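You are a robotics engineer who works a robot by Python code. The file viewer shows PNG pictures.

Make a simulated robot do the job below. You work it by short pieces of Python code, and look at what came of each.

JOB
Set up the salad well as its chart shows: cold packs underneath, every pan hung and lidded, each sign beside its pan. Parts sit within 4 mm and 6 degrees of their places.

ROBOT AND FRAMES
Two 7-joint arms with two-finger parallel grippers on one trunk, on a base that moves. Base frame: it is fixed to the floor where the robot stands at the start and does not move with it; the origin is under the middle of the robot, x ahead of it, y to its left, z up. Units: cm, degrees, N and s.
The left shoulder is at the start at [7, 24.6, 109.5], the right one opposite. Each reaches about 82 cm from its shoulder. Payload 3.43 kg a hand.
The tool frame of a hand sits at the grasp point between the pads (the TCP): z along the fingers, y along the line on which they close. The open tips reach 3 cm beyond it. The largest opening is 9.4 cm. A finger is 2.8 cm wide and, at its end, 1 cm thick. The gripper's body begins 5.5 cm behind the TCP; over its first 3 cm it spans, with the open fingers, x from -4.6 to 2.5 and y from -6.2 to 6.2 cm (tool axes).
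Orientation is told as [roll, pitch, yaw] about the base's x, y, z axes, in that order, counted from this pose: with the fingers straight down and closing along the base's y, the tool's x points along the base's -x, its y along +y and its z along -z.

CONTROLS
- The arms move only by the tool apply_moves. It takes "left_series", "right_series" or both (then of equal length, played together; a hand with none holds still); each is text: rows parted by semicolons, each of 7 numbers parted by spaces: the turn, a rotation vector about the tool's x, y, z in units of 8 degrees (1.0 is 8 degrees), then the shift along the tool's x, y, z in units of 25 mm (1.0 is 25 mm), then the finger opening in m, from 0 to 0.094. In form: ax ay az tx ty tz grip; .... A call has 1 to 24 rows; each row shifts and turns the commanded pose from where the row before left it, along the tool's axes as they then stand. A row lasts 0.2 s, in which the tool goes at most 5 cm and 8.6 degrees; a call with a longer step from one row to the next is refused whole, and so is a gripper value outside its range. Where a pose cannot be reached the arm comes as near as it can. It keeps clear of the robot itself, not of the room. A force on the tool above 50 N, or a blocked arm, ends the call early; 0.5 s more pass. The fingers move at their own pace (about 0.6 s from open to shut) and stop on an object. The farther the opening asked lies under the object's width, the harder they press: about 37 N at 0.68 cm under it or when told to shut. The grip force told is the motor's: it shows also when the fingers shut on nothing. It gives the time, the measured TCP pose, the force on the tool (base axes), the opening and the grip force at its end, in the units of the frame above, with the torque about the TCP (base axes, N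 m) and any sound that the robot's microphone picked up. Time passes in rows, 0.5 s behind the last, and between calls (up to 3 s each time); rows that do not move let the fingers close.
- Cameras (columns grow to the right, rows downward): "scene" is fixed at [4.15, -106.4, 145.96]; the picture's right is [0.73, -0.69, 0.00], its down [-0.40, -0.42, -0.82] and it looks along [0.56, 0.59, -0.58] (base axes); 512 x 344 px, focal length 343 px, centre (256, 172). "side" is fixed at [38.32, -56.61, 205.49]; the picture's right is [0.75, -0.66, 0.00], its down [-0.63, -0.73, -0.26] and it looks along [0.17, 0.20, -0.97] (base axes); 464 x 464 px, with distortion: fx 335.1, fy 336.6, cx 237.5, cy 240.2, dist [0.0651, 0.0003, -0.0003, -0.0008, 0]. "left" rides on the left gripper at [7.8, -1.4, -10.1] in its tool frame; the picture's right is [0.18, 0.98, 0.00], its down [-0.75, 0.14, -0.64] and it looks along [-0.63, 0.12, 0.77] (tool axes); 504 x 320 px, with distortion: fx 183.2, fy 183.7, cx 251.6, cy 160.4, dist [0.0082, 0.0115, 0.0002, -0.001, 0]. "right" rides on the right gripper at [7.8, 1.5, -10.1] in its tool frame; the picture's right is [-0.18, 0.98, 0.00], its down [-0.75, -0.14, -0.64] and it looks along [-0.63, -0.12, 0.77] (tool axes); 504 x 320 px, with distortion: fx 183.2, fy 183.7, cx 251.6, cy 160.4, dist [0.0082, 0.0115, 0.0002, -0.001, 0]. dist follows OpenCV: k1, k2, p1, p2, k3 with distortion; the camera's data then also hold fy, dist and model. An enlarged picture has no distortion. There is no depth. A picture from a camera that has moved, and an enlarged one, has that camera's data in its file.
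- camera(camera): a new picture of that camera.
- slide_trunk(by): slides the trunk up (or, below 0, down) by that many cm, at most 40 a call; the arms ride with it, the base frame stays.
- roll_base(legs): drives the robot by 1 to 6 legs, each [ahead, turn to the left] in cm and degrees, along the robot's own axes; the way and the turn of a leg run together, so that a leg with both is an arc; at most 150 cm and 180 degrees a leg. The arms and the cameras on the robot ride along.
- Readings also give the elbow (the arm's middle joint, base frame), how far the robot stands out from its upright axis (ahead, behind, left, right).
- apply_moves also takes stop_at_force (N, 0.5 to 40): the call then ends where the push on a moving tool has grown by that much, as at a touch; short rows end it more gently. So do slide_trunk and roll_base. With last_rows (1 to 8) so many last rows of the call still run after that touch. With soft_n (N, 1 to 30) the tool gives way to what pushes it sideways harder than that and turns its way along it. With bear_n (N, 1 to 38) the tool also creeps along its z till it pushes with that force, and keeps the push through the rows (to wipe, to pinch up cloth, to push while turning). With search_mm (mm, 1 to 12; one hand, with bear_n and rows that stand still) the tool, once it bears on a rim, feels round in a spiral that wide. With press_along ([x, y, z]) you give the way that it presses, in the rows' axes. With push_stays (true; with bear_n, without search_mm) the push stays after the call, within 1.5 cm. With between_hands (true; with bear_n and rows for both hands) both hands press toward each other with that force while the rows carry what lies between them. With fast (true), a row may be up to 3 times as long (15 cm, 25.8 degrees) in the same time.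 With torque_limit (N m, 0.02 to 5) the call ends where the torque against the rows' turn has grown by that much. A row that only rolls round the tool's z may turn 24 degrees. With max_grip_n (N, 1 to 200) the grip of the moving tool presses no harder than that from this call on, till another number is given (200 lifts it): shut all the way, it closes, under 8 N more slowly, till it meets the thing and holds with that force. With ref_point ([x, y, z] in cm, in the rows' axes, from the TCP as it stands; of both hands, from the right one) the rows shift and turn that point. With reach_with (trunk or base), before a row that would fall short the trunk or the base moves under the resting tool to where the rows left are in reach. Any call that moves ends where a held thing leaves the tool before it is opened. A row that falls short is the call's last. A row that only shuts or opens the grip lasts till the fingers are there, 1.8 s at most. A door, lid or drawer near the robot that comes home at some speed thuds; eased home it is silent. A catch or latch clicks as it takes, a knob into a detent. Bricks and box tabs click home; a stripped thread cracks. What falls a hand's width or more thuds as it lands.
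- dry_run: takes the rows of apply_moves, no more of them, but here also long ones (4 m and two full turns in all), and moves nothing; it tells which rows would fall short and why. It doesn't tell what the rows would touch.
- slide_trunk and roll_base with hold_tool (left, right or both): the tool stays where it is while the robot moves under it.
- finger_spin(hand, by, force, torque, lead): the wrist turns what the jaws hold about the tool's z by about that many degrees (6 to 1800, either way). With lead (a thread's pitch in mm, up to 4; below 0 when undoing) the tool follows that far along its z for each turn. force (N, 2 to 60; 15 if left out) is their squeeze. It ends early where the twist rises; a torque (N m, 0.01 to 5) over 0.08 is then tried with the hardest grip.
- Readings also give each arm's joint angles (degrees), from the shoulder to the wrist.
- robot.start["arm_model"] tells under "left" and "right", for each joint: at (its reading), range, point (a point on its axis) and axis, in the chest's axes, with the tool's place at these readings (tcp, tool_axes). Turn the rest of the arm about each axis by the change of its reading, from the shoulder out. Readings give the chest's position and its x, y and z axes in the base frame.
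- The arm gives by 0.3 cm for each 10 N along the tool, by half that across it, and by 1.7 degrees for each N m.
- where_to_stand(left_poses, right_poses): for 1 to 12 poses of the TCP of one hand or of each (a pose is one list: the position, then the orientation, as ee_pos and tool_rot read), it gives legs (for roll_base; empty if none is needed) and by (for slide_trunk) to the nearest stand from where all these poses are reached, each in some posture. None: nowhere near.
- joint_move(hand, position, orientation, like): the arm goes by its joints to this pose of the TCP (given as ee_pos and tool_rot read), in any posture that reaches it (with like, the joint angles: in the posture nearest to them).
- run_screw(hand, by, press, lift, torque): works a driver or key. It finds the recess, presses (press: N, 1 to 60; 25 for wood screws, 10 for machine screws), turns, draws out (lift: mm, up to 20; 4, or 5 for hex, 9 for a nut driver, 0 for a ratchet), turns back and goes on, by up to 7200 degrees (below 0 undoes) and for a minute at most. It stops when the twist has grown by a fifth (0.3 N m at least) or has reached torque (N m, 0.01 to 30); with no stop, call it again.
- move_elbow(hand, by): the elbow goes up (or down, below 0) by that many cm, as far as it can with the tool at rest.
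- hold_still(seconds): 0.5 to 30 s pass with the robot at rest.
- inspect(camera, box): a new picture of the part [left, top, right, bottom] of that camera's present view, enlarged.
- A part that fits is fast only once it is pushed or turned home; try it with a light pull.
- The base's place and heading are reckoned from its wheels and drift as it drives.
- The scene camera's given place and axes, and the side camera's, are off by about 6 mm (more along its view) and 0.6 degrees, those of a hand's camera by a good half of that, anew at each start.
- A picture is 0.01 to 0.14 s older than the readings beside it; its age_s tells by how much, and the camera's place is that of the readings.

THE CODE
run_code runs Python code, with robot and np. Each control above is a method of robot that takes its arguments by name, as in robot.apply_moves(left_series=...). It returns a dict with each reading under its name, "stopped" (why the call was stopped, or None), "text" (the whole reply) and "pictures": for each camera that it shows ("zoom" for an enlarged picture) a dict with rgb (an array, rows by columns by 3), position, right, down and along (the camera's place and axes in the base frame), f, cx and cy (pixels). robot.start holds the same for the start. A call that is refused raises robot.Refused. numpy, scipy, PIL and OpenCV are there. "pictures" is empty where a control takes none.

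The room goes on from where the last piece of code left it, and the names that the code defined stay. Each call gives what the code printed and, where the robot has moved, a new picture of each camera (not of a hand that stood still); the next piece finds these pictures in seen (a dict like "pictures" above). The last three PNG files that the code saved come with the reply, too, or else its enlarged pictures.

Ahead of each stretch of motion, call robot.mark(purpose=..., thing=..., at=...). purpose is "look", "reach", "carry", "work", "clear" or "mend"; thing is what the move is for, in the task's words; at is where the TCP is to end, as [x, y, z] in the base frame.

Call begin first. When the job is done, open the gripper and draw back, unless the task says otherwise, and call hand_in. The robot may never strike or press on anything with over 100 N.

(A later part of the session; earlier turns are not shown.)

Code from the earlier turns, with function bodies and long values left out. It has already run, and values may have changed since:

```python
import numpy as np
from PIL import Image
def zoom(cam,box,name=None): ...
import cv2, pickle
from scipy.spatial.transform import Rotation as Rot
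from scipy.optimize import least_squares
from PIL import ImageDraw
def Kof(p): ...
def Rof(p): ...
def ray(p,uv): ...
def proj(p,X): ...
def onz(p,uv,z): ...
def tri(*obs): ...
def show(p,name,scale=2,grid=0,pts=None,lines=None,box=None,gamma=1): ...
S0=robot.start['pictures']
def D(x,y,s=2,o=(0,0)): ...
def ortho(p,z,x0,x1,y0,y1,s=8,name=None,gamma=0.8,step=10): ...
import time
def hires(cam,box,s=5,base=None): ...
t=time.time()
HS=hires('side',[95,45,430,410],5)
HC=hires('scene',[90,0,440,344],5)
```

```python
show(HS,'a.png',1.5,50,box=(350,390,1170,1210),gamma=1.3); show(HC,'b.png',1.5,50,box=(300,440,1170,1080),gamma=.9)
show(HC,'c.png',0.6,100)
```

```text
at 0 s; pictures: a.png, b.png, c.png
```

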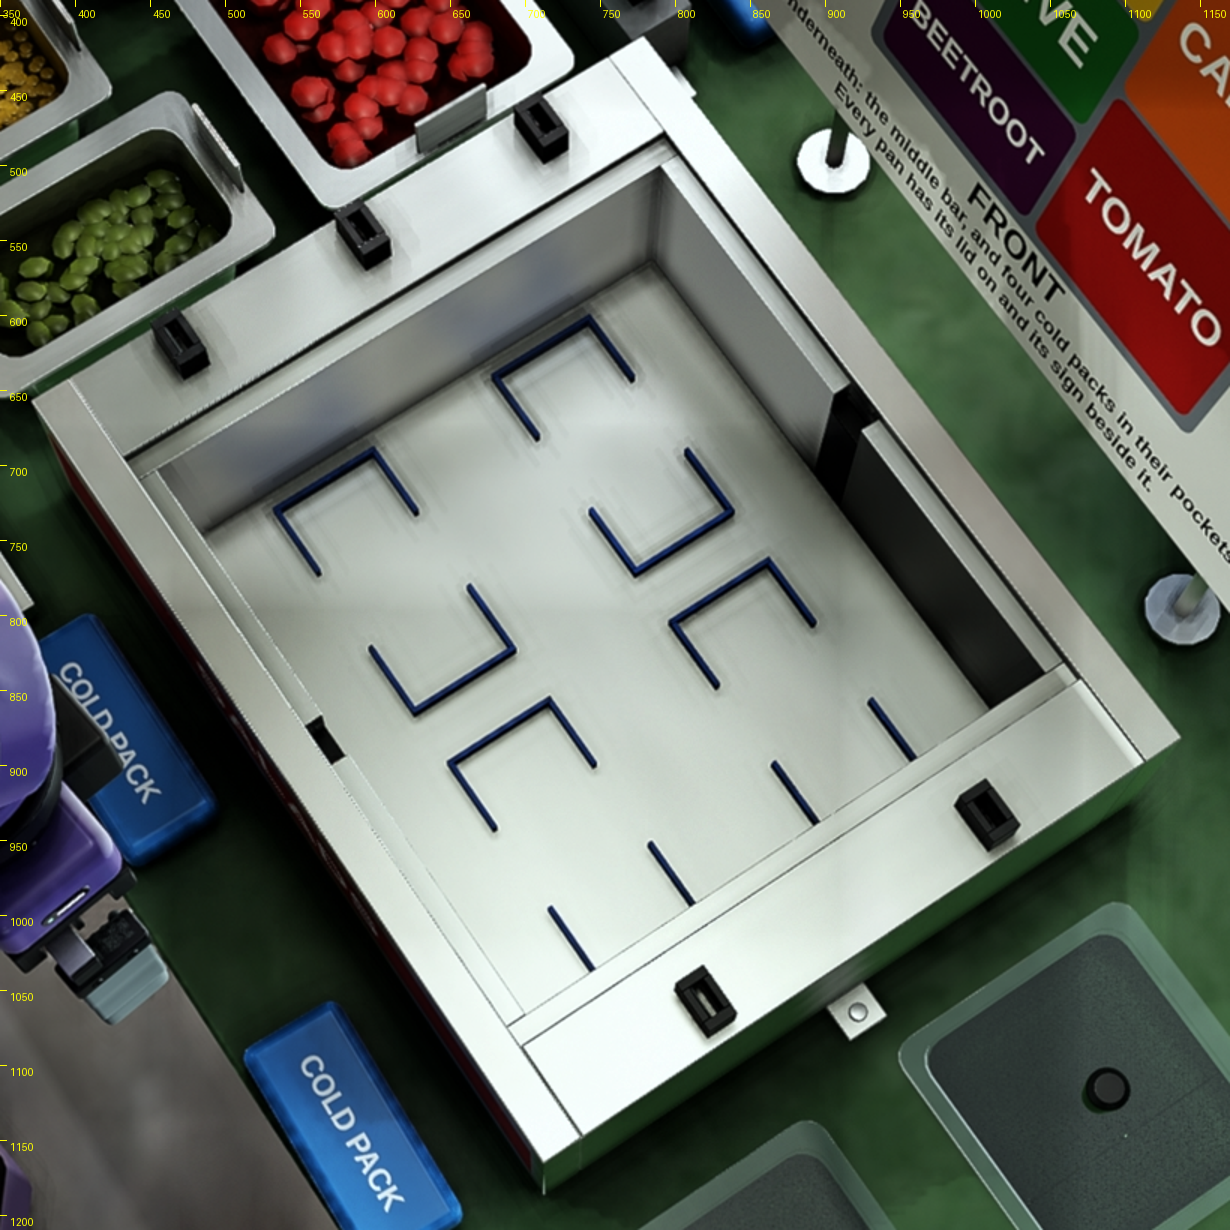

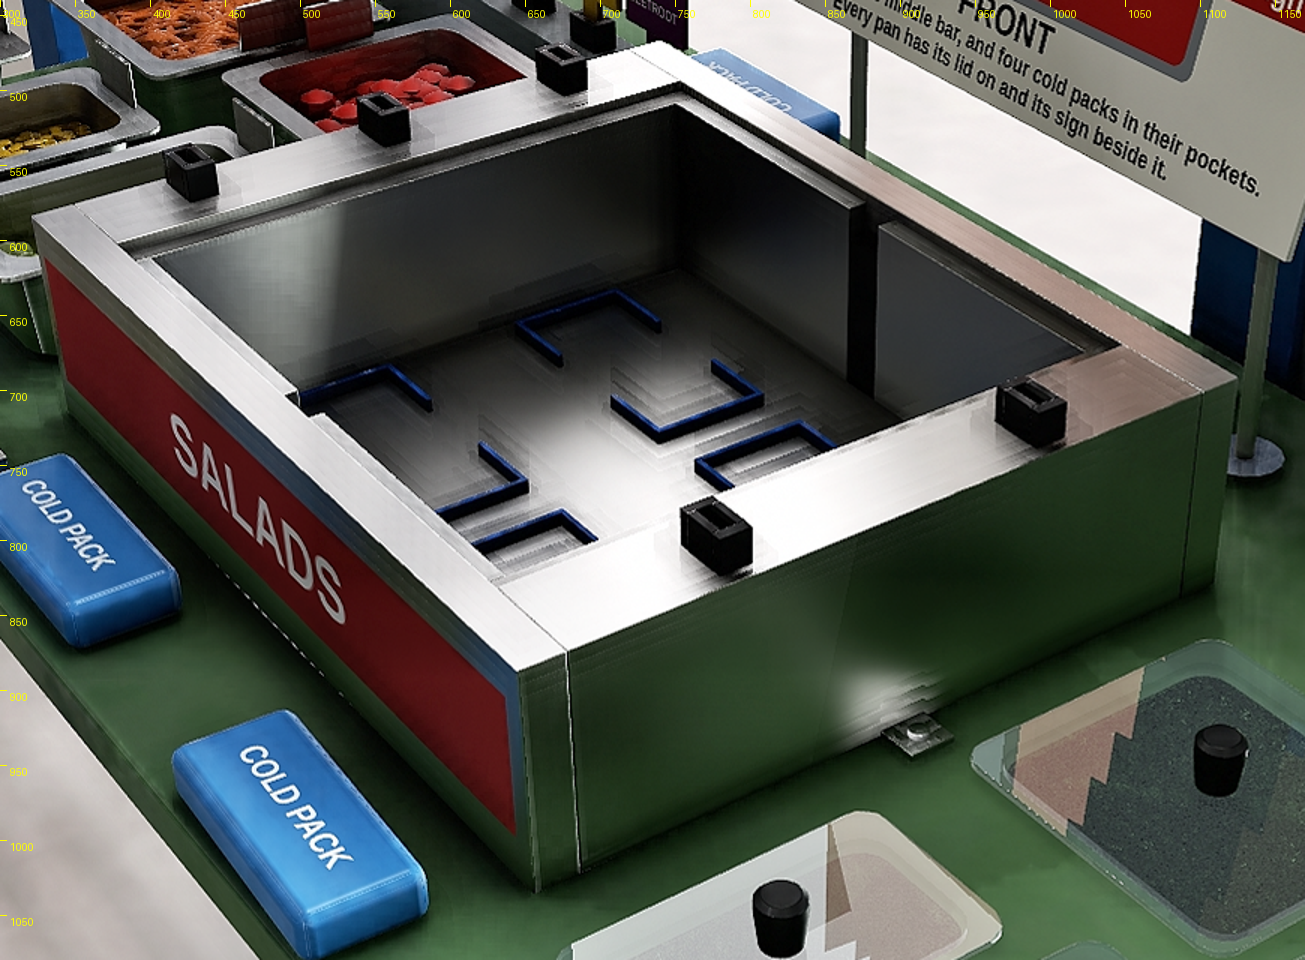

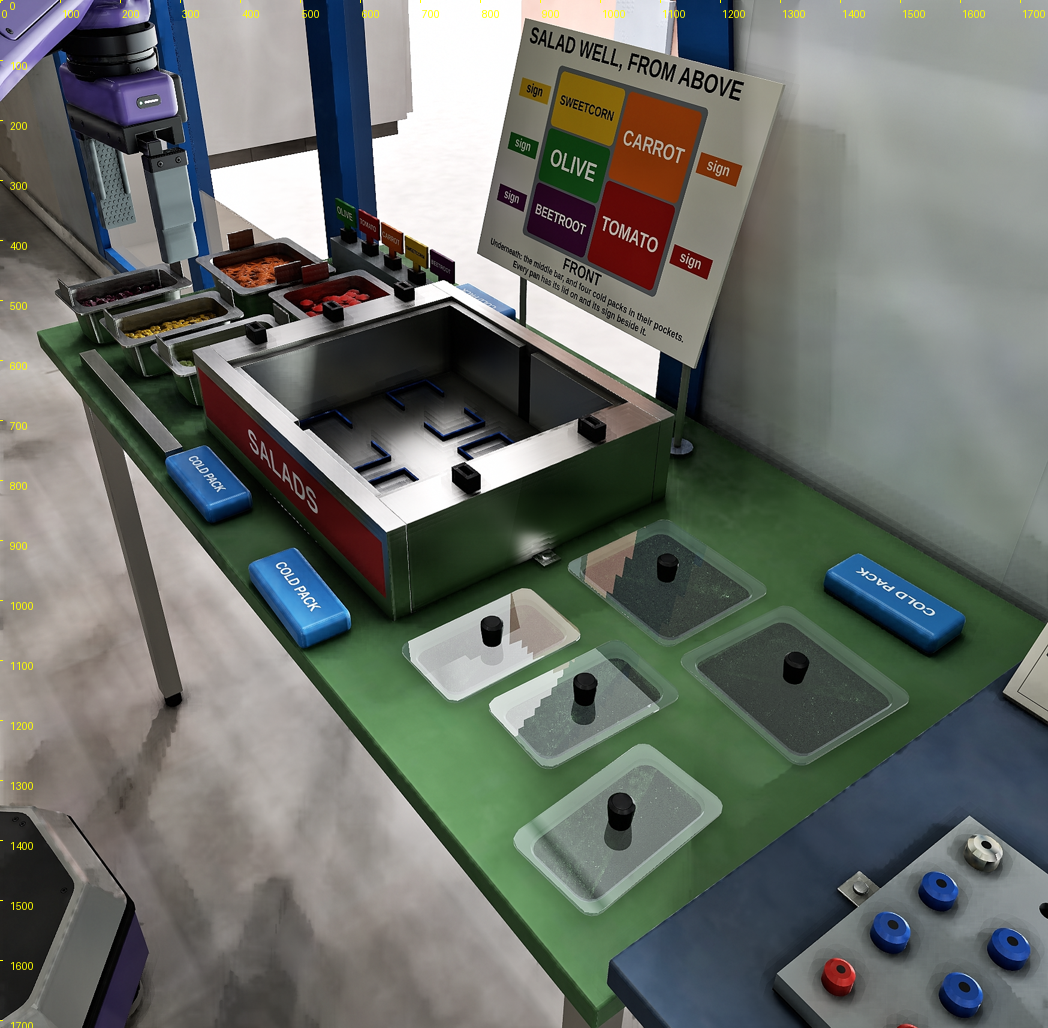

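```python
HR0=hires('right',[30,40,504,215],4); HL0=hires('left',[0,10,240,215],4)
print(HR0['rgb'].shape,HL0['rgb'].shape)
show(HR0,'a.png',1.3,50,box=(560,0,1500,700),gamma=1.1); show(HL0,'b.png',1.2,50,gamma=.9); show(HR0,'c.png',1.3,50,box=(1250,0,HR0['rgb'].shape[1],700),gamma=.9)
```

```text
(697, 1857, 3) (814, 936, 3)
at 0 s; pictures: a.png, b.png, c.png
```

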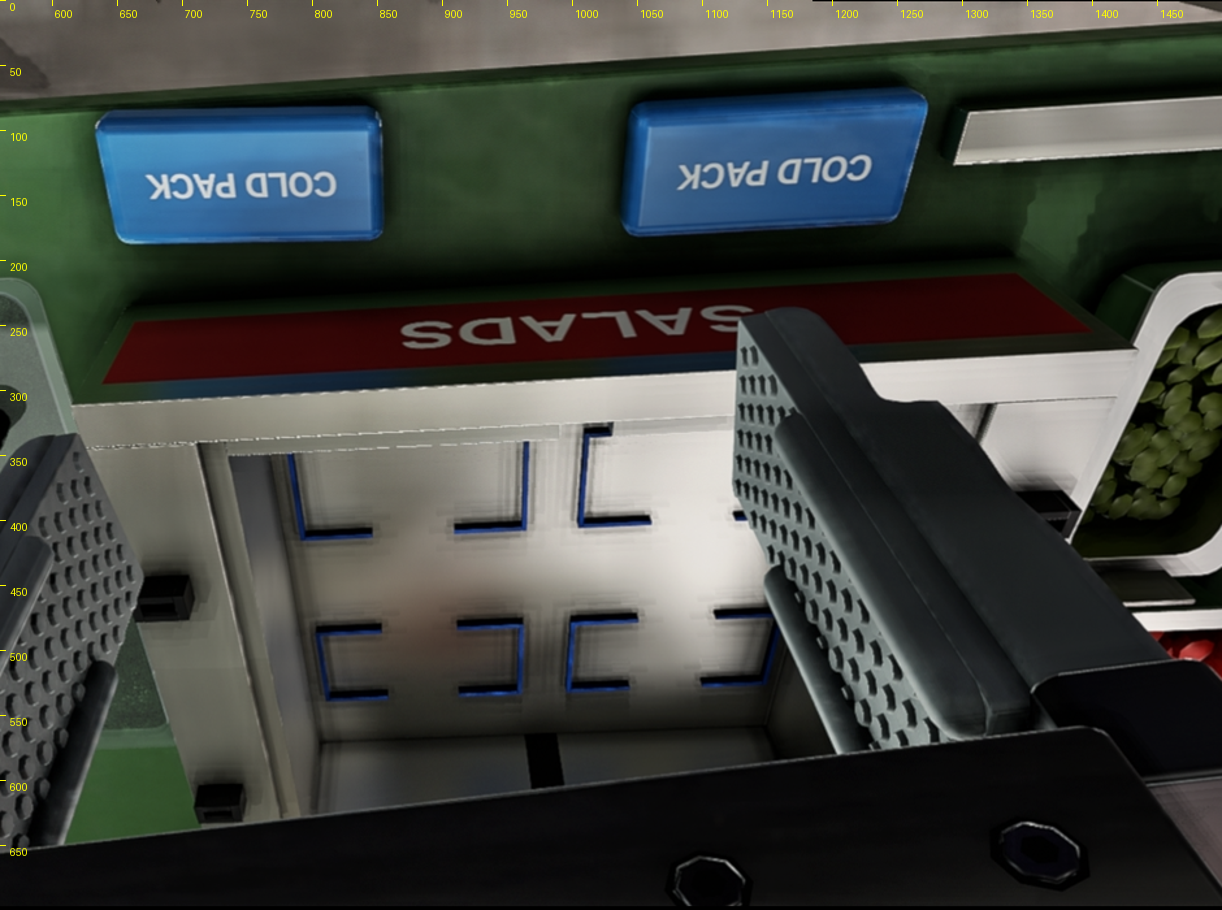

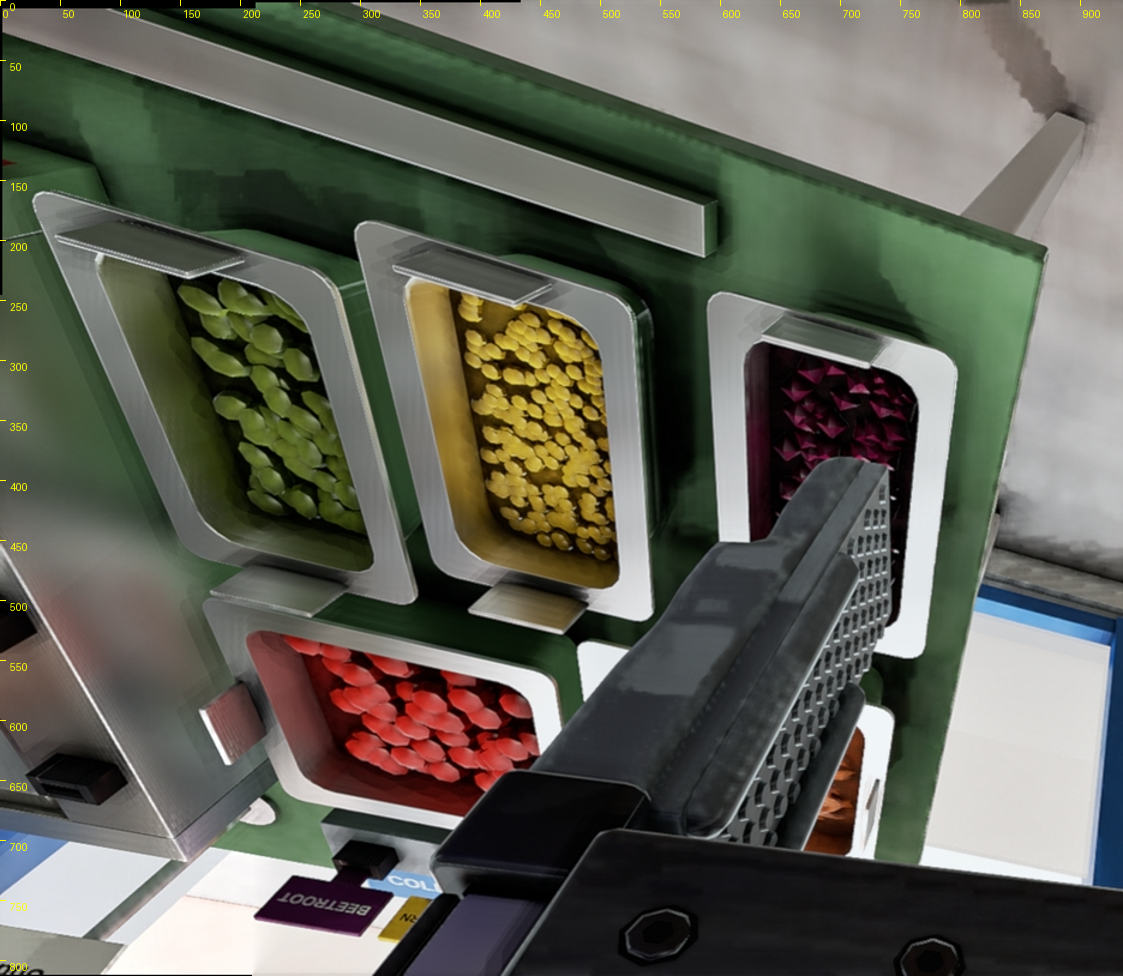

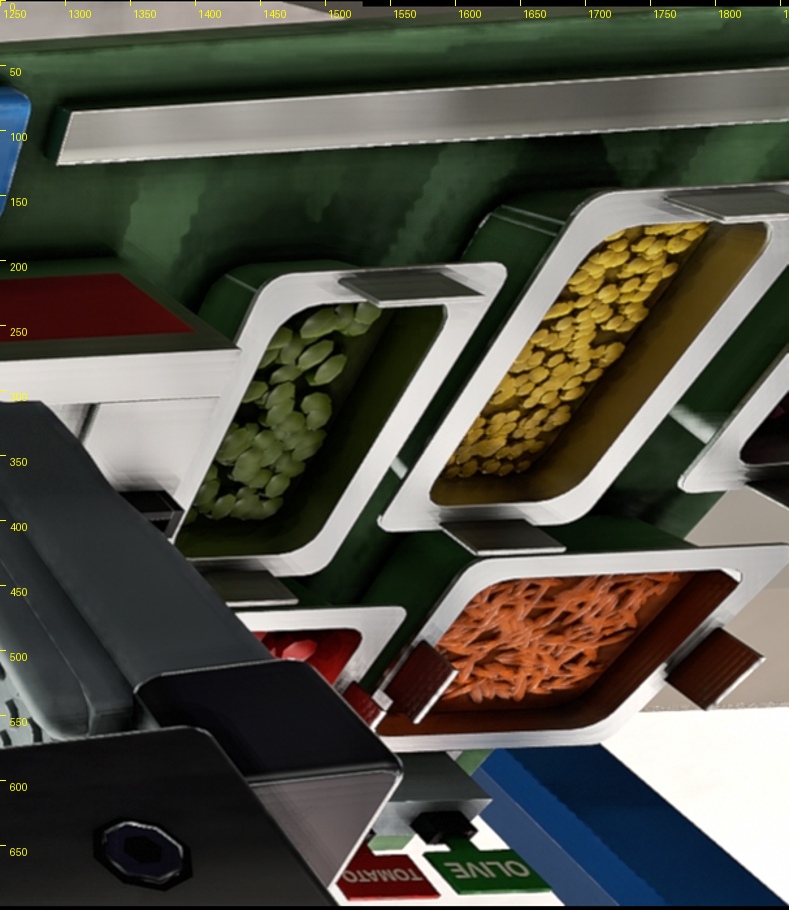

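```python
show(HS,'a.png',1.8,50,box=(40,120,760,680),gamma=1.0); show(HC,'b.png',2.2,50,box=(50,350,700,790),gamma=.8)
show(HC,'c.png',2.2,50,box=(50,0,400,480),gamma=.8)
```

```text
at 0 s; pictures: a.png, b.png, c.png
```

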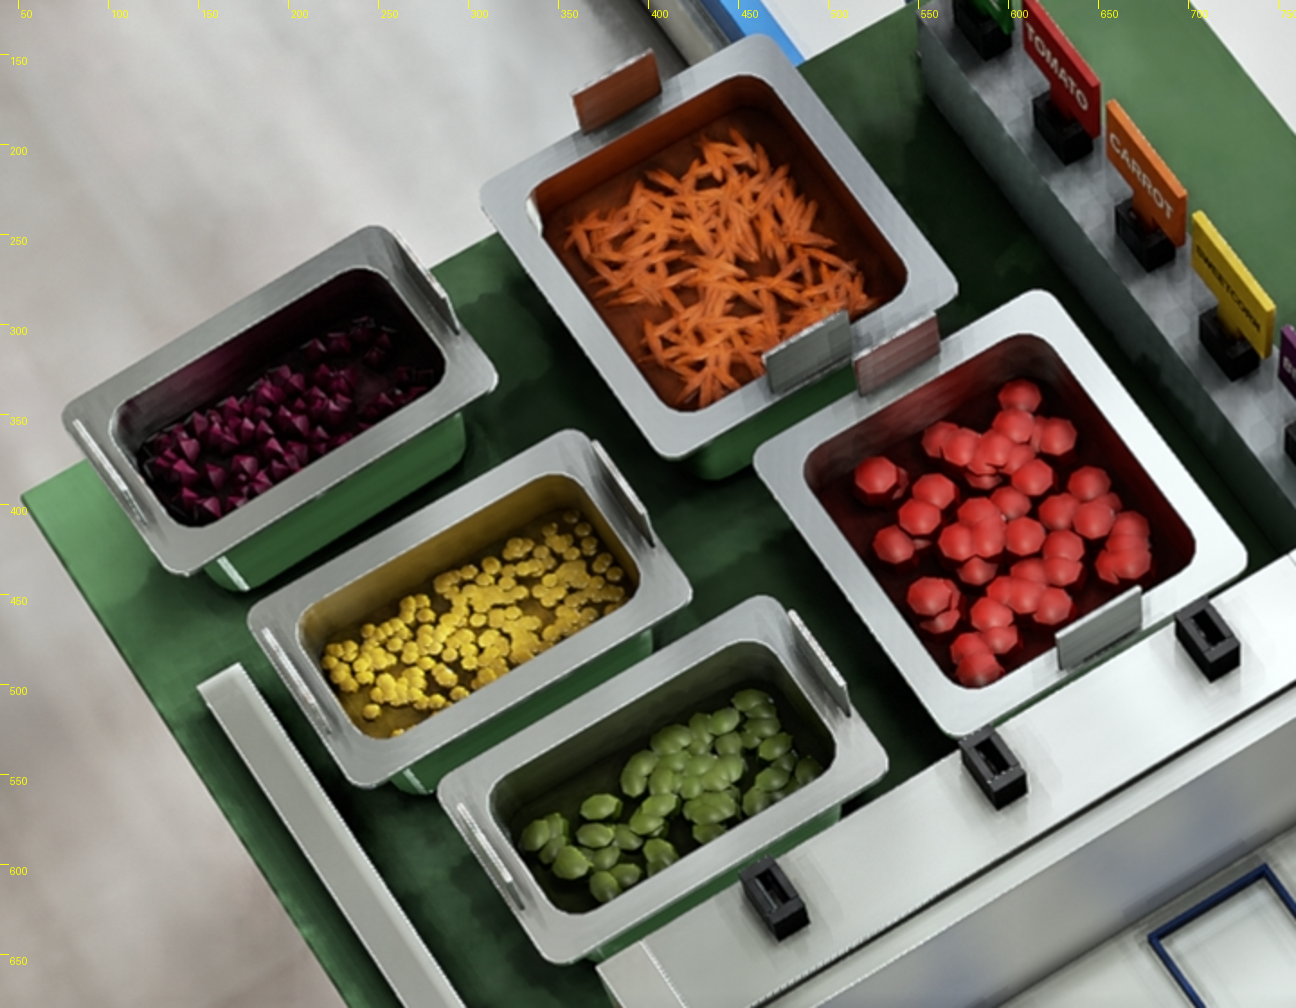

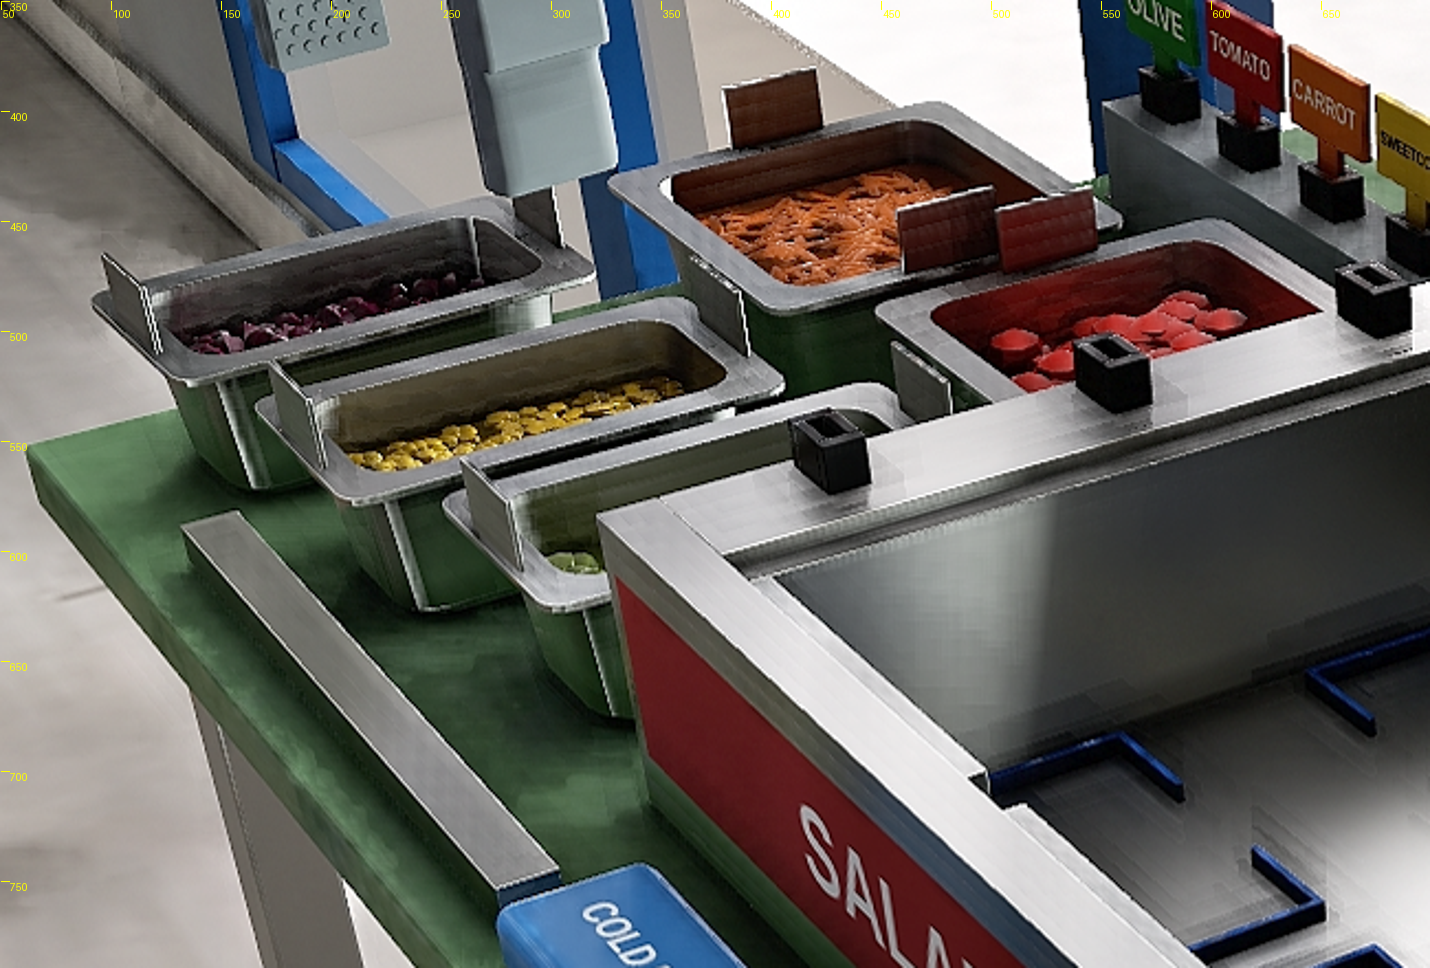

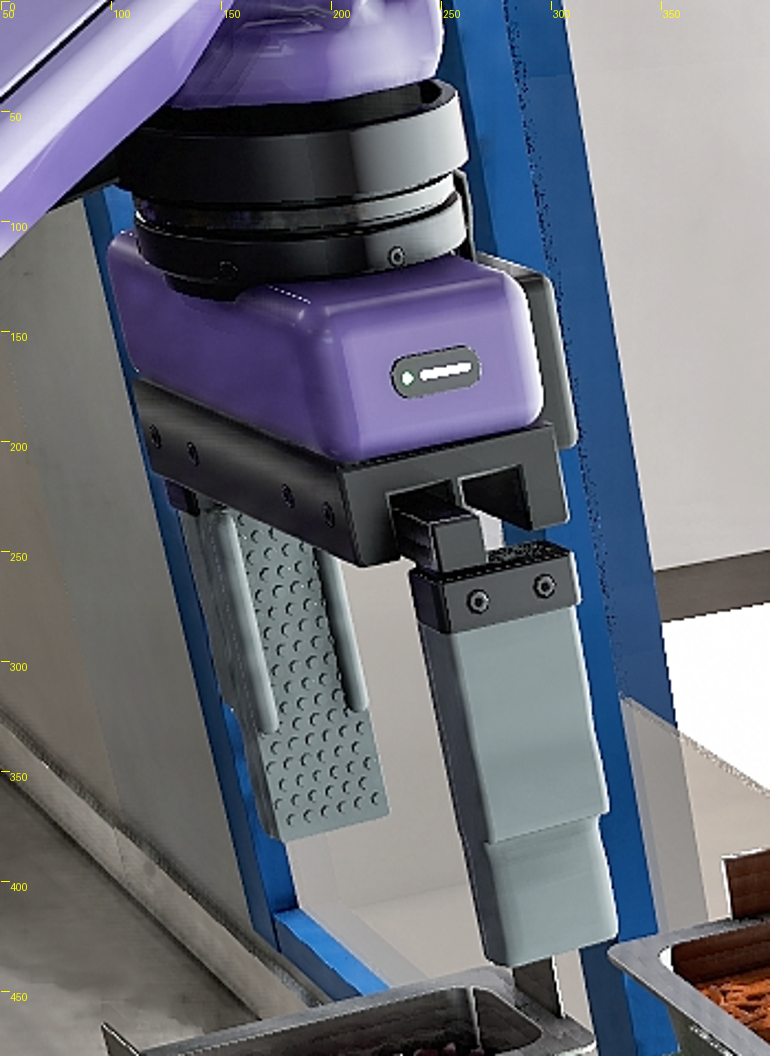

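```python
HS['epoch']=HC['epoch']=None; HR0['epoch']=HL0['epoch']=0
def Rz(deg):
    c,s=np.cos(np.radians(deg)),np.sin(np.radians(deg)); return np.array([[c,-s,0],[s,c,0],[0,0,1.]])
R0=np.diag([-1.,1,-1])
def toolR(rpy): return Rot.from_euler('xyz',rpy,degrees=True).as_matrix()@R0
def rpy_of(R): return Rot.from_matrix(R@R0.T).as_euler('xyz',degrees=True)
PAR={}; PRI={}
def par(name,val,sig=None,mean=None):
    if name not in PAR: PAR[name]=np.atleast_1d(np.array(val,float))
    if sig is not None: PRI[name]=(np.atleast_1d(np.array(val if mean is None else mean,float)),np.atleast_1d(np.array(sig,float)))
for c in('scene','side'): par('c_'+c,np.zeros(6),[.5,.5,.9,.45,.45,.45])
for c in('left','right'): par('c_'+c,np.zeros(6),[.25,.25,.4,.3,.3,.3])
par('e0',np.zeros(3),[1e-3]*3)
def epochT(e,P=None):
    P=P or PAR; q=P['e%d'%e]; R=Rz(q[2]); piv=np.array([70,-20,0.]); return R,piv-R@piv+np.array([q[0],q[1],0])
def corr(p,P=None):
    P=P or PAR
    d=P['c_'+p['cam']]; R=Rof(p).T
    pos=p['position']+R@d[:3]; R=R@Rot.from_rotvec(np.radians(d[3:])).as_matrix()
    if p.get('epoch') is not None and p['cam'] in('left','right'):
        Re,te=epochT(p['epoch'],P); pos=Re@pos+te; R=Re@R
    q=dict(p); q.update(position=pos,right=R[:,0],down=R[:,1],along=R[:,2]); return q
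par('well',[70.3,-23.3,-7.3]); 
for k,v in dict(a=18.3,b=22.8,a2=16.1,b2=17.6,a3=15,b3=16.4,zd=89.8,zl=89.2,n=1.2,zt=78.8,zf=79.6,zp=80.2,pu=7,pw=3.1,pv1=1.75,pv2=15,zs=91.6,sv=20.4,suL=10.7,suR=8.1).items(): par(k,v)
def W(u,v,z,P=None):
    P=P or PAR; w=P['well']; return Rz(w[2])@np.array([float(np.squeeze(u)),float(np.squeeze(v)),0])+np.array([w[0],w[1],float(np.squeeze(z))])
PT={}
for fb,su in(('F',-1),('B',1)):
  for lr,sv in(('L',1),('R',-1)):
    k=fb+lr
    PT['o'+k]=lambda P,su=su,sv=sv:W(su*P['a'],sv*P['b'],P['zd'],P)
    PT['ob'+k]=lambda P,su=su,sv=sv:W(su*P['a'],sv*P['b'],P['zt'],P)
    PT['s'+k]=lambda P,su=su,sv=sv:W(su*P['a2'],sv*P['b'],P['zd'],P)
    PT['d'+k]=lambda P,su=su,sv=sv:W(su*P['a2'],sv*P['b2'],P['zd'],P)
    PT['l'+k]=lambda P,su=su,sv=sv:W(su*P['a3'],sv*P['b3'],P['zl'],P)
    PT['f'+k]=lambda P,su=su,sv=sv:W(su*P['a3'],sv*P['b3'],P['zf'],P)
    PT['n'+k]=lambda P,su=su,sv=sv:W(su*P['a3'],sv*P['n'],P['zl'],P)
    PT['nf'+k]=lambda P,su=su,sv=sv:W(su*P['a3'],sv*P['n'],P['zf'],P)
    for f2,s2 in(('f',-1),('b',1)):
        PT['p'+k+f2+'i']=lambda P,su=su,sv=sv,s2=s2:W(su*P['pu']+s2*P['pw'],sv*P['pv1'],P['zp'],P)
        PT['p'+k+f2+'o']=lambda P,su=su,sv=sv,s2=s2:W(su*P['pu']+s2*P['pw'],sv*P['pv2'],P['zp'],P)
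for i,s in enumerate((-1,0,1)): PT['kL%d'%(i+1)]=lambda P,s=s:W(s*P['suL'],P['sv'],P['zs'],P)
for i,s in enumerate((-1,1)): PT['kR%d'%(i+1)]=lambda P,s=s:W(s*P['suR'],-P['sv'],P['zs'],P)
OBS=[]
def ob(view,s,o,d,sig=1.2):
    for k,(x,y) in d.items(): OBS.append((view,k,np.array(D(x,y,s,o)),sig))
ob(HS,1.5,(350,390),dict(oFL=(32,401),oFR=(543,1163),oBR=(1181,737),oBL=(643,36),obFR=(544,1194),sFL=(73,380),sBL=(610,56),sBR=(1144,762),sFR=(582,1137),dFL=(124,457),dBL=(666,134),dBR=(1078,678),dFR=(522,1046),
 lFL=(158,469),lBL=(662,167),lFR=(525,1015),lBR=(1044,673),fBL=(652,261),nBL=(834,393),nBR=(862,429),nFL=(322,716),nFR=(345,756),
 pFLfo=(277,510),pFLbo=(374,451),pFLfi=(415,711),pFLbi=(513,649),pBLfo=(495,376),pBLbo=(590,319),pBLfi=(636,571),pBLbi=(732,511),pFRfi=(450,763),pFRbi=(549,700),pBRfi=(672,622),pBRbi=(769,561),
 kL1=(176,337),kL2=(360,228),kL3=(540,121),kR1=(705,997),kR2=(989,809)))
ob(HC,1.5,(300,440),dict(oFL=(32,216),oFR=(520,671),oBR=(1237,379),oBL=(663,41),obFR=(538,893),sFL=(75,204),sBR=(1200,393),sFR=(566,651),dFL=(117,245),dBL=(683,82),dBR=(1122,344),
 lFL=(153,259),lBL=(675,105),nBL=(849,209),nBR=(879,228),nFL=(298,392),nFR=(326,414),
 pFLbo=(390,366),pFLbi=(526,481),pBLfo=(518,321),pBLbo=(616,291),pBLfi=(660,432),pBLbi=(761,394),pFRbi=(562,511),pBRfi=(697,461),pBRbi=(801,423),
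 kL1=(190,156),kL2=(382,103),kL3=(561,54),kR1=(716,516),kR2=(1032,394)))
ob(HR0,1.3,(560,0),dict(oFL=(1137,349),oFR=(73,406),dFR=(196,443),lFR=(229,455),fBR=(320,741),fBL=(765,726),nfBR=(526,734),nfBL=(557,733),
 pFRbo=(302,538),pFRbi=(524,528),pFLbi=(580,524),pBRfo=(318,632),pBRbo=(326,698),pBRfi=(520,625),pBRbi=(519,693),pBLfi=(571,621),pBLbi=(568,689),kR1=(160,606),kR2=(216,813)))
# free points
ob(HS,1.8,(40,120),dict(barLf=(197,688),barLb=(239,663),tabFL=(21,496),cLf=(571,93),cLb=(651,50),cRf=(764,356),cRb=(847,312),tLf=(853,359),tLb=(935,314),tRf=(1057,634),tRb=(1139,589),
   oBl=(792,612),oBr=(844,683),oFl=(460,804),oFr=(511,880),sBl=(596,441),sBr=(647,512),sFl=(267,628),sFr=(314,700),bFl=(78,422),bFr=(130,491),bBl=(398,231),bBr=(446,297)))
ob(HC,2.2,(50,350),dict(barLf=(181,525),barLb=(239,511),barRf=(498,890),barRb=(559,869),tabFL=(25,447),cLf=(723,89),cLb=(815,68),cRf=(898,209),cRb=(993,186),tLf=(997,210),tLb=(1091,188),
   oBl=(894,342),oBr=(948,379),oFl=(463,457),oFr=(510,504),sBl=(690,256),sBr=(741,288),sFl=(272,362),sFr=(310,403),bFl=(104,254),bFr=(143,287)))
ob(HR0,1.3,(1250,0),dict(barRf=(71,112),barRb=(56,165),oFr=(381,305),oFl=(481,294),sBr=(479,555),sBl=(565,550),oBl=(298,602),cLf=(764,658),cLb=(710,710),cRf=(457,674),cRb=(415,723),sFr=(725,220)))
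ob(HL0,1.2,(0,0),dict(barLf=(704,206),barLb=(705,257),tabFL=(1047,248),oFr=(56,237),oFl=(188,275),sFr=(393,268),sFl=(516,302),bFr=(762,335),bFl=(869,366),oBr=(210,593),oBl=(311,617),sBr=(469,609),sBl=(561,633),tRf=(201,711),tRb=(229,765),oBL=(186,862),kL3=(62,783)))
ob(HS,2.5,(520,40),dict(gOl=(99,47),gOr=(197,166),gTl=(225,190),gTr=(323,314),gCl=(341,340),gCr=(443,468),gSl=(462,494),gSr=(566,626),gBl=(587,653),gBr=(692,786)))
ob(HC,2.8,(520,300),dict(gOl=(113,85),gOr=(203,128),gTl=(223,137),gTr=(311,183),gCl=(329,197),gCr=(422,246),gSl=(440,258),gSr=(538,311),gBl=(558,325),gBr=(663,381)))
ob(HS,.6,(0,0),dict(chTL=(590,19),chTR=(863,332),chBR=(709,487),chBL=(505,229)),2.5)
ob(HC,.6,(0,0),dict(chTL=(526,19),chTR=(783,85),chBR=(696,368),chBL=(477,253)),2.5)
EXTRA=[]
def initpts():
    names=set(k for _,k,_,_ in OBS)
    for k in names:
        if k not in PT:
            o=[(corr(v),uv) for v,kk,uv,_ in OBS if kk==k]
            if len(o)>=2:
                par('x_'+k,tri(*o)[0]); PT[k]=lambda P,k=k:P['x_'+k]
def fproj(q,X):
    c=(X-q['position'])@np.array([q['right'],q['down'],q['along']]).T
    return np.array([q['cx']+q['f']*c[0]/c[2],q['cy']+q['f']*c[1]/c[2]]) if 'dist' not in q else proj(q,X)[0]
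def resid(P,detail=False):
    cache={};pc={};r=[];lab=[]
    for v,k,uv,sg in OBS:
        if k not in PT: continue
        if id(v) not in cache: cache[id(v)]=corr(v,P)
        if k not in pc: pc[k]=PT[k](P)
        e=(fproj(cache[id(v)],pc[k])-uv); r.append(e/sg); lab.append((v['cam'],v.get('epoch'),k,e))
    if detail: return lab
    for k,(m,s) in PRI.items(): r.append((P[k]-m)/s)
    for f in EXTRA: r.append(np.atleast_1d(f(P)))
    return np.concatenate(r)
def solve(free=None,verbose=True):
    initpts()
    keys=list(PAR) if free is None else free
    idx=np.cumsum([0]+[len(PAR[k]) for k in keys])
    def un(x):
        P=dict(PAR); P.update({k:x[idx[i]:idx[i+1]] for i,k in enumerate(keys)}); return P
    s=least_squares(lambda x:resid(un(x)),np.concatenate([PAR[k] for k in keys]),loss='soft_l1',f_scale=2,max_nfev=25)
    PAR.update({k:np.array(v) for k,v in un(s.x).items()})
    cov=np.linalg.pinv(s.jac.T@s.jac); sd=np.sqrt(np.diag(cov))
    global SD; SD={k:sd[idx[i]:idx[i+1]] for i,k in enumerate(keys)}
    if verbose:
        L=resid(PAR,True); print('rms px',np.sqrt(np.mean([l[3]@l[3] for l in L])))
        print([(l[0],l[1],l[2],l[3].round(1).tolist()) for l in L if np.linalg.norm(l[3])>3])
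        for k in keys:
            if not k.startswith('x_'): print(k,PAR[k],'+-',SD[k])
t=time.time(); solve(); print(time.time()-t)
for k in sorted(PAR):
    if k.startswith('x_'): print(k,PAR[k])
```

```text
rms px 1.1205224018979247
[('left', 0, 'tabFL', [-0.5, 3.8]), ('left', 0, 'kL3', [-0.2, 4.7]), ('side', None, 'chTR', [-3.3, -0.4]), ('scene', None, 'chTR', [3.8, -0.5])]
c_scene [-0.21 -0.1  -0.44 -0.44  0.13 -0.06] +- [0.33 0.3  0.46 0.07 0.13 0.11]
c_side [ 0.26  0.67 -0.   -0.23 -0.22  0.08] +- [0.31 0.33 0.45 0.13 0.12 0.14]
c_left [ 0.03 -0.17 -0.17 -0.02 -0.14 -0.05] +- [0.24 0.22 0.31 0.21 0.21 0.17]
c_right [ 0.18  0.22  0.29 -0.45 -0.29 -0.16] +- [0.21 0.2  0.27 0.13 0.13 0.12]
e0 [0. 0. 0.] +- [0. 0. 0.]
well [ 69.61 -24.07  -7.3 ] +- [0.28 0.23 0.15]
a [18.29] +- [0.08]
b [22.77] +- [0.1]
a2 [16.14] +- [0.07]
b2 [17.64] +- [0.08]
a3 [15.09] +- [0.07]
b3 [16.43] +- [0.08]
zd [89.59] +- [0.31]
zl [88.96] +- [0.31]
n [1.19] +- [0.04]
zt [78.63] +- [0.35]
zf [79.2] +- [0.35]
zp [79.87] +- [0.33]
pu [6.95] +- [0.04]
pw [3.08] +- [0.02]
pv1 [1.69] +- [0.03]
pv2 [15.21] +- [0.07]
zs [91.35] +- [0.3]
sv [20.83] +- [0.09]
suL [10.66] +- [0.07]
suR [8.05] +- [0.05]
13.117118835449219
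x_bFl [53.54 37.68 87.66]
x_bFr [53.14 33.41 87.63]
x_barLb [52.74 28.36 80.26]
x_barLf [50.57 28.64 80.28]
x_barRb [48.58 -3.68 80.35]
x_barRf [46.44 -3.39 80.29]
x_cLb [84.71 36.25 87.66]
x_cLf [80.55 36.77 87.63]
x_cRb [82.6  19.49 87.8 ]
x_cRf [78.43 20.04 87.89]
x_chBL [94.42 -6.47 93.27]
x_chBR [ 89.47 -47.66  93.17]
x_chTL [102.43  -7.26 121.72]
x_chTR [ 97.3  -48.55 121.77]
x_gBl [95.64  4.72 90.24]
x_gBr [94.92 -1.05 90.31]
x_gCl [97.41 18.6  90.23]
x_gCr [96.66 12.75 90.34]
x_gOl [98.76 32.44 90.25]
x_gOr [98.21 26.67 90.31]
x_gSl [96.51 11.66 90.27]
x_gSr [95.74  5.82 90.36]
x_gTl [98.23 25.39 90.33]
x_gTr [97.5  19.61 90.41]
x_oBl [71.35  9.51 87.74]
x_oBr [70.79  5.22 87.81]
x_oFl [54.85 11.61 87.64]
x_oFr [54.33  7.4  87.72]
x_sBl [70.07 21.72 87.78]
x_sBr [69.56 17.48 87.79]
x_sFl [53.66 23.9  87.6 ]
x_sFr [53.11 19.66 87.71]
x_tLb [85.56 16.9  87.65]
x_tLf [81.34 17.46 87.72]
x_tRb [83.42  0.4  87.78]
x_tRf [79.2   0.98 87.87]
x_tabFL [50.18 43.66 78.28]
at 0 s; pictures: none, as the robot has not moved
```

```python
za=zoom('scene',[0,0,300,344]); zb=zoom('side',[0,140,220,420])
za['cam']='scene';zb['cam']='side'
def box3(x0,x1,y0,y1,z0,z1):
    c=[(x0,y0),(x1,y0),(x1,y1),(x0,y1),(x0,y0)]
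    return [[(x,y,z) for x,y in c] for z in(z0,z1)]+[[(x,y,z0),(x,y,z1)] for x,y in c[:4]]
sc=dict(S0['scene'],cam='scene');sd=dict(S0['side'],cam='side')
show(corr(sc),'a.png',3,50,box=(0,0,250,344),gamma=.6); show(corr(zb),'b.png',2.2,50,gamma=.7)
for X in [(7,-24.6,109.5),(7,-17.7,109.5),(0,0,109.5),(0,0,0),(27,0,20),(15,0,85),(12.65,-46.39,128.07)]: print(X,proj(corr(sc),X)*3,proj(corr(zb),X)*2.2)
print(robot.where_to_stand(left_poses=[[102,2.5,82,0,0,-97]]))
```

```text
(7, -24.6, 109.5) [[ -7.51 424.94]] [[272.55 638.14]]
(7, -17.7, 109.5) [[-30.24 389.82]] [[221.75 568.65]]
(0, 0, 109.5) [[-182.72  340.4 ]] [[ 21.4  456.13]]
(0, 0, 0) [[ 232.  1042.7]] [[461.7 581.1]]
(27, 0, 20) [[379.49 844.89]] [[563.93 451.08]]
(15, 0, 85) [[129.59 514.62]] [[313.97 404.52]]
(12.65, -46.39, 128.07) [[ 65.44 226.15]] [[416.45 846.65]]
{'stopped': None, 'text': 'legs: [[45.0, 0.0], [0.0, -15.0]]\nby: 0.0', 'legs': [[45.0, 0.0], [0.0, -15.0]], 'by': 0.0, 'pictures': {}}
at 0 s; pictures: scene, side, a.png, b.png
```

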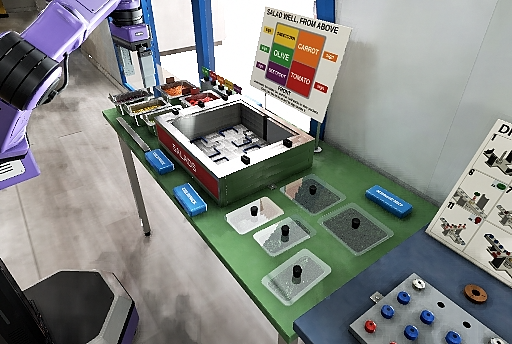

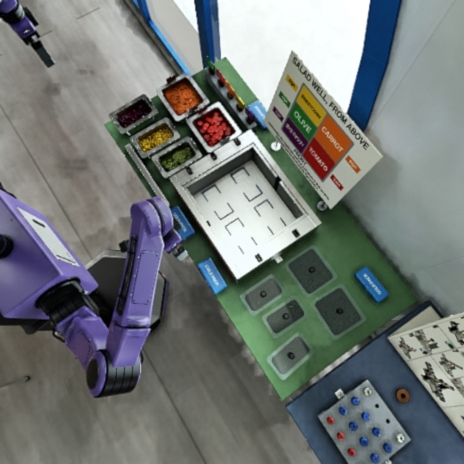

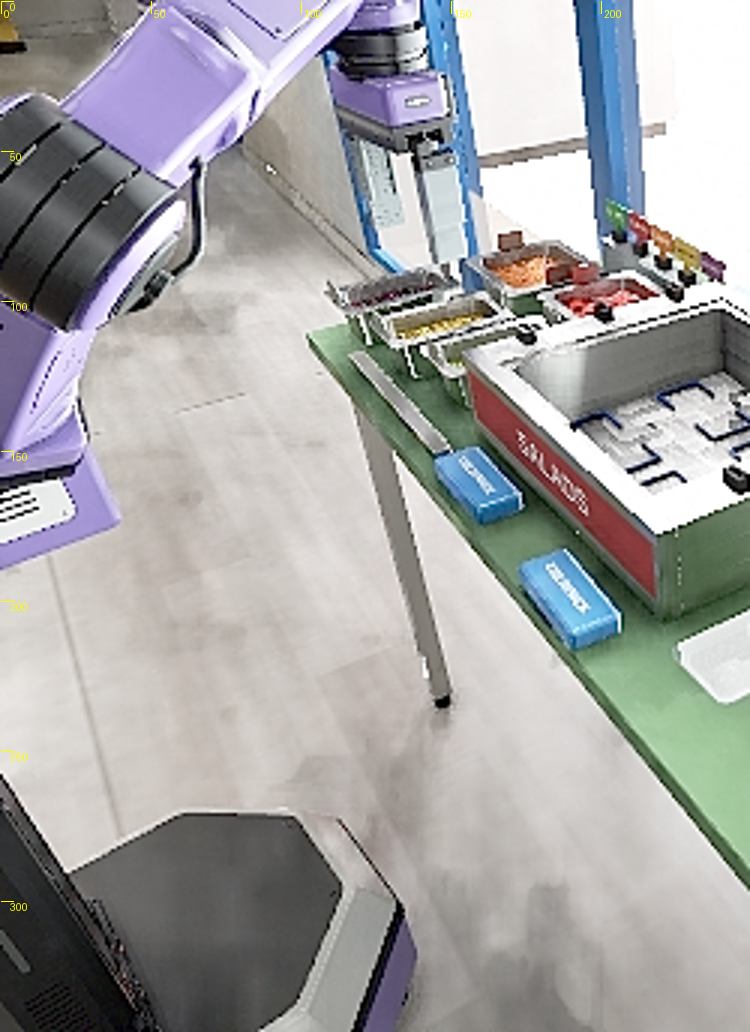

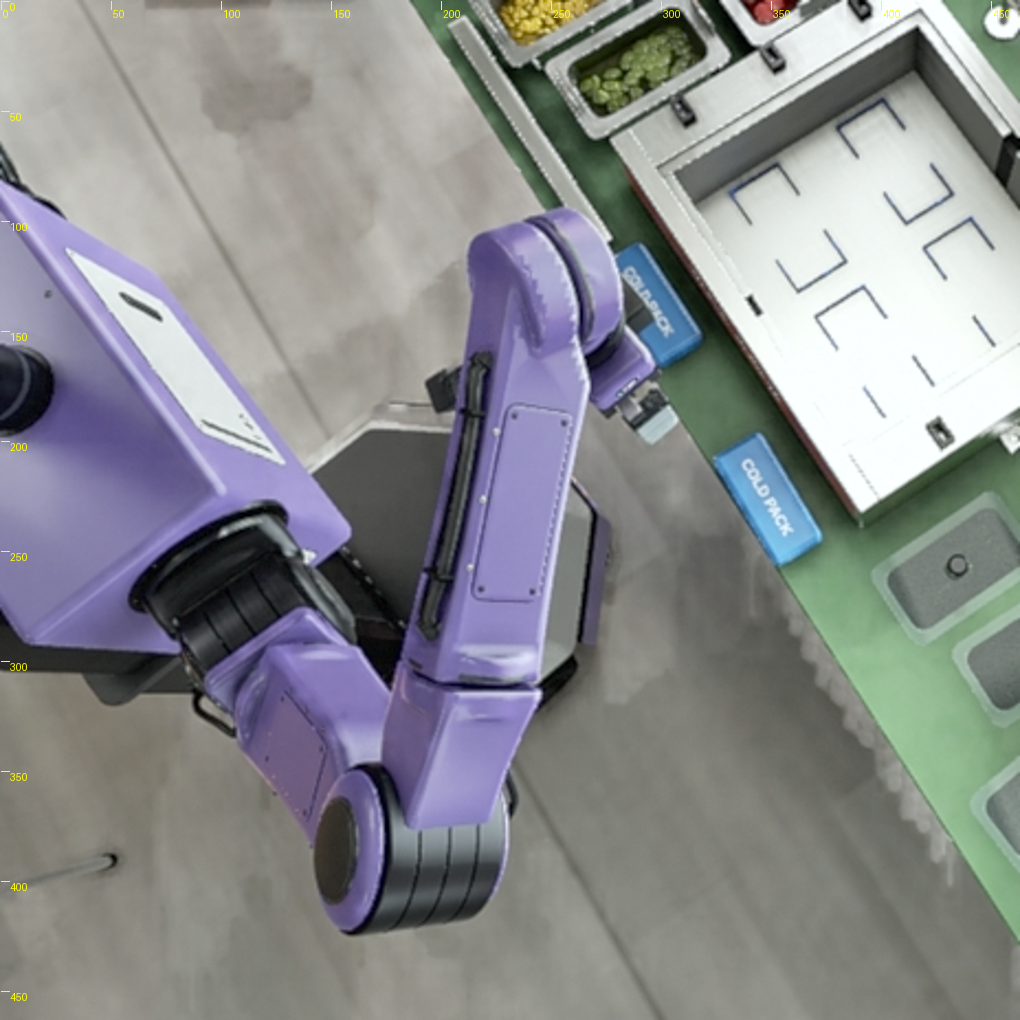

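```python
csc=corr(sc);czb=corr(zb); cHS=corr(HS); cHC=corr(HC)
print('chest corner',tri((csc,D(119,521,3)),(czb,D(350,537,2.2))))
def ony(p,uv,y):
    v=ray(p,uv)[0]; return p['position']+v*(y-p['position'][1])/v[1]
for y in(-8,-12,-16): print('col',y,ony(csc,D(0,775,3),y),ony(csc,D(140,1030,3),y))
print('leg',onz(csc,D(443,706,3),0))
print('base',tri((csc,D(403,905,3)),(czb,D(598,512,2.2))),tri((csc,D(180,812,3)),(czb,D(372,427,2.2))))
print('table corners',[onz(cHS,D(*u,.6),78.6) for u in[(31,238),(392,38),(562,1057),(964,758)]])
def toW(X):
    w=PAR['well']; X=np.array(X,float); return (X-np.array([w[0],w[1],0]))@Rz(w[2])
print([toW(onz(cHS,D(*u,.6),78.6)) for u in[(31,238),(392,38),(562,1057),(964,758)]])
for k in sorted(PAR):
    if k.startswith('x_'): print(k,toW(PAR[k]),end='; ')
print()
for n,u in dict(pk1=(262,530),pk2=(351,688),pk3=(829,712),pk4=(503,207)).items(): print(n,toW(onz(cHS,D(*u,.6),81.2)))
for n,u in dict(l1=(507,742),l2=(575,809),l3=(591,927),l4=(654,669),l5=(736,792)).items(): print(n,toW(onz(cHS,D(*u,.6),81.7)))
AM=robot.start['arm_model']
class Arm:
    def __init__(s,h):
        m=AM[h]; s.q0=np.array(m['at']); s.p=np.array(m['point']); s.a=np.array(m['axis']); s.a/=np.linalg.norm(s.a,axis=1)[:,None]
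        s.t=np.array(m['tcp']); s.R=np.array(m['tool_axes']).T; s.rng=np.array(m['range'])
    def fk(s,q,full=False):
        R=np.eye(3);t=np.zeros(3);P=[];A=[]
        for i in range(7):
            P.append(R@s.p[i]+t);A.append(R@s.a[i])
            a=s.a[i];th=np.radians(q[i]-s.q0[i]);K=np.array([[0,-a[2],a[1]],[a[2],0,-a[0]],[-a[1],a[0],0]])
            Ri=np.eye(3)+np.sin(th)*K+(1-np.cos(th))*K@K
            t=t+R@(s.p[i]-Ri@s.p[i]);R=R@Ri
        return (R@s.t+t,R@s.R,np.array(P),np.array(A)) if full else (R@s.t+t,R@s.R)
    def ik(s,p,R,q,it=60,margin=2):
        q=np.array(q,float)
        for _ in range(it):
            x,Rx,P,A=s.fk(q,True); e=np.r_[p-x,Rot.from_matrix(R@Rx.T).as_rotvec()*25]
            if np.linalg.norm(e)<.02: break
            J=np.r_[np.cross(A,x-P).T,A.T*25]
            act=np.ones(7)
            for _2 in range(3):
                Ja=J*act; dq=np.degrees(Ja.T@np.linalg.solve(Ja@Ja.T+np.eye(6)*1.0,e))
                bad=((q+dq<s.rng[:,0]+margin)&(dq<0)&(q<=s.rng[:,0]+margin+1e-6))|((q+dq>s.rng[:,1]-margin)&(dq>0)&(q>=s.rng[:,1]-margin-1e-6))
                if not bad.any(): break
                act[bad]=0
            dq*=min(1,15/np.abs(dq).max()); q=np.clip(q+dq,s.rng[:,0]+margin,s.rng[:,1]-margin)
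        return q,np.linalg.norm(e)
ARM={h:Arm(h) for h in('left','right')}
for h in ARM:
    a=ARM[h]; print(h,[round(float(np.linalg.norm(a.fk(np.r_[a.q0[:3],e,a.q0[4:]],True)[2][5]-a.p[1])),1) for e in(2,10,20,30,40,60,90,120,144)])
```

```text
chest corner (array([ 12.29, -16.51,  94.47]), [0.01, 0.01])
col -8 [-4.75 -8.   68.26] [-6.9  -8.   23.94]
col -12 [ -4.4  -12.    71.43] [ -6.47 -12.    28.91]
col -16 [ -4.06 -16.    74.6 ] [ -6.03 -16.    33.88]
leg [54.36 38.84  0.  ]
base (array([ 25.03, -10.13,  18.75]), [0.06, 0.06]) (array([ 7.92, 20.01, 25.91]), [0.25, 0.25])
table corners [array([50.25, 43.34, 78.6 ]), array([110.96,  35.56,  78.6 ]), array([ 34.19, -84.37,  78.6 ]), array([ 94.6 , -91.98,  78.6 ])]
[array([-27.76,  64.41,  78.6 ]), array([33.44, 64.4 , 78.6 ]), array([-27.47, -64.31,  78.6 ]), array([ 33.42, -64.19,  78.6 ])]
x_bFl [-23.77  59.21  87.66]; x_bFr [-23.63  54.92  87.63]; x_barLb [-23.39  49.86  80.26]; x_barLf [-25.58  49.86  80.28]; x_barRb [-23.44  17.55  80.35]; x_barRf [-25.6   17.57  80.29]; x_cLb [ 7.32 61.75 87.66]; x_cLf [ 3.13 61.73 87.63]; x_cRb [ 7.36 44.86 87.8 ]; x_cRf [ 3.15 44.87 87.89]; x_chBL [22.38 20.61 93.27]; x_chBR [ 22.7  -20.88  93.17]; x_chTL [ 30.42  20.84 121.72]; x_chTR [ 30.58 -20.76 121.77]; x_gBl [22.17 31.86 90.24]; x_gBr [22.18 26.05 90.31]; x_gCl [22.16 45.85 90.23]; x_gCr [22.16 39.96 90.34]; x_gOl [21.74 59.75 90.25]; x_gOr [21.93 53.96 90.31]; x_gSl [22.15 38.86 90.27]; x_gSr [22.13 32.96 90.36]; x_gTl [22.11 52.69 90.33]; x_gTr [22.12 46.87 90.41]; x_oBl [-2.53 33.53 87.74]; x_oBr [-2.55 29.2  87.81]; x_oFl [-19.17  33.52  87.64]; x_oFr [-19.15  29.27  87.72]; x_sBl [-5.35 45.47 87.78]; x_sBr [-5.32 41.21 87.79]; x_sFl [-21.91  45.55  87.6 ]; x_sFr [-21.91  41.27  87.71]; x_tLb [10.62 42.66 87.65];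 x_tLf [ 6.36 42.69 87.72]; x_tRb [10.6  26.02 87.78]; x_tRf [ 6.34 26.06 87.87]; x_tabFL [-27.87  64.71  78.28]; 
pk1 [-23.19   8.1   81.2 ]
pk2 [-24.69 -15.41  81.2 ]
pk3 [ 22.22 -50.3   81.2 ]
pk4 [29.5  29.83 81.2 ]
l1 [-12.57 -31.49  81.7 ]
l2 [-10.37 -42.46  81.7 ]
l3 [-16.63 -54.27  81.7 ]
l4 [  7.54 -34.22  81.7 ]
l5 [  6.73 -51.5   81.7 ]
left [62.5, 62.7, 62.5, 61.8, 60.7, 57.0, 48.4, 36.5, 25.3]
right [62.5, 62.7, 62.5, 61.8, 60.7, 57.0, 48.4, 36.5, 25.3]
at 0 s; pictures: none, as the robot has not moved
```

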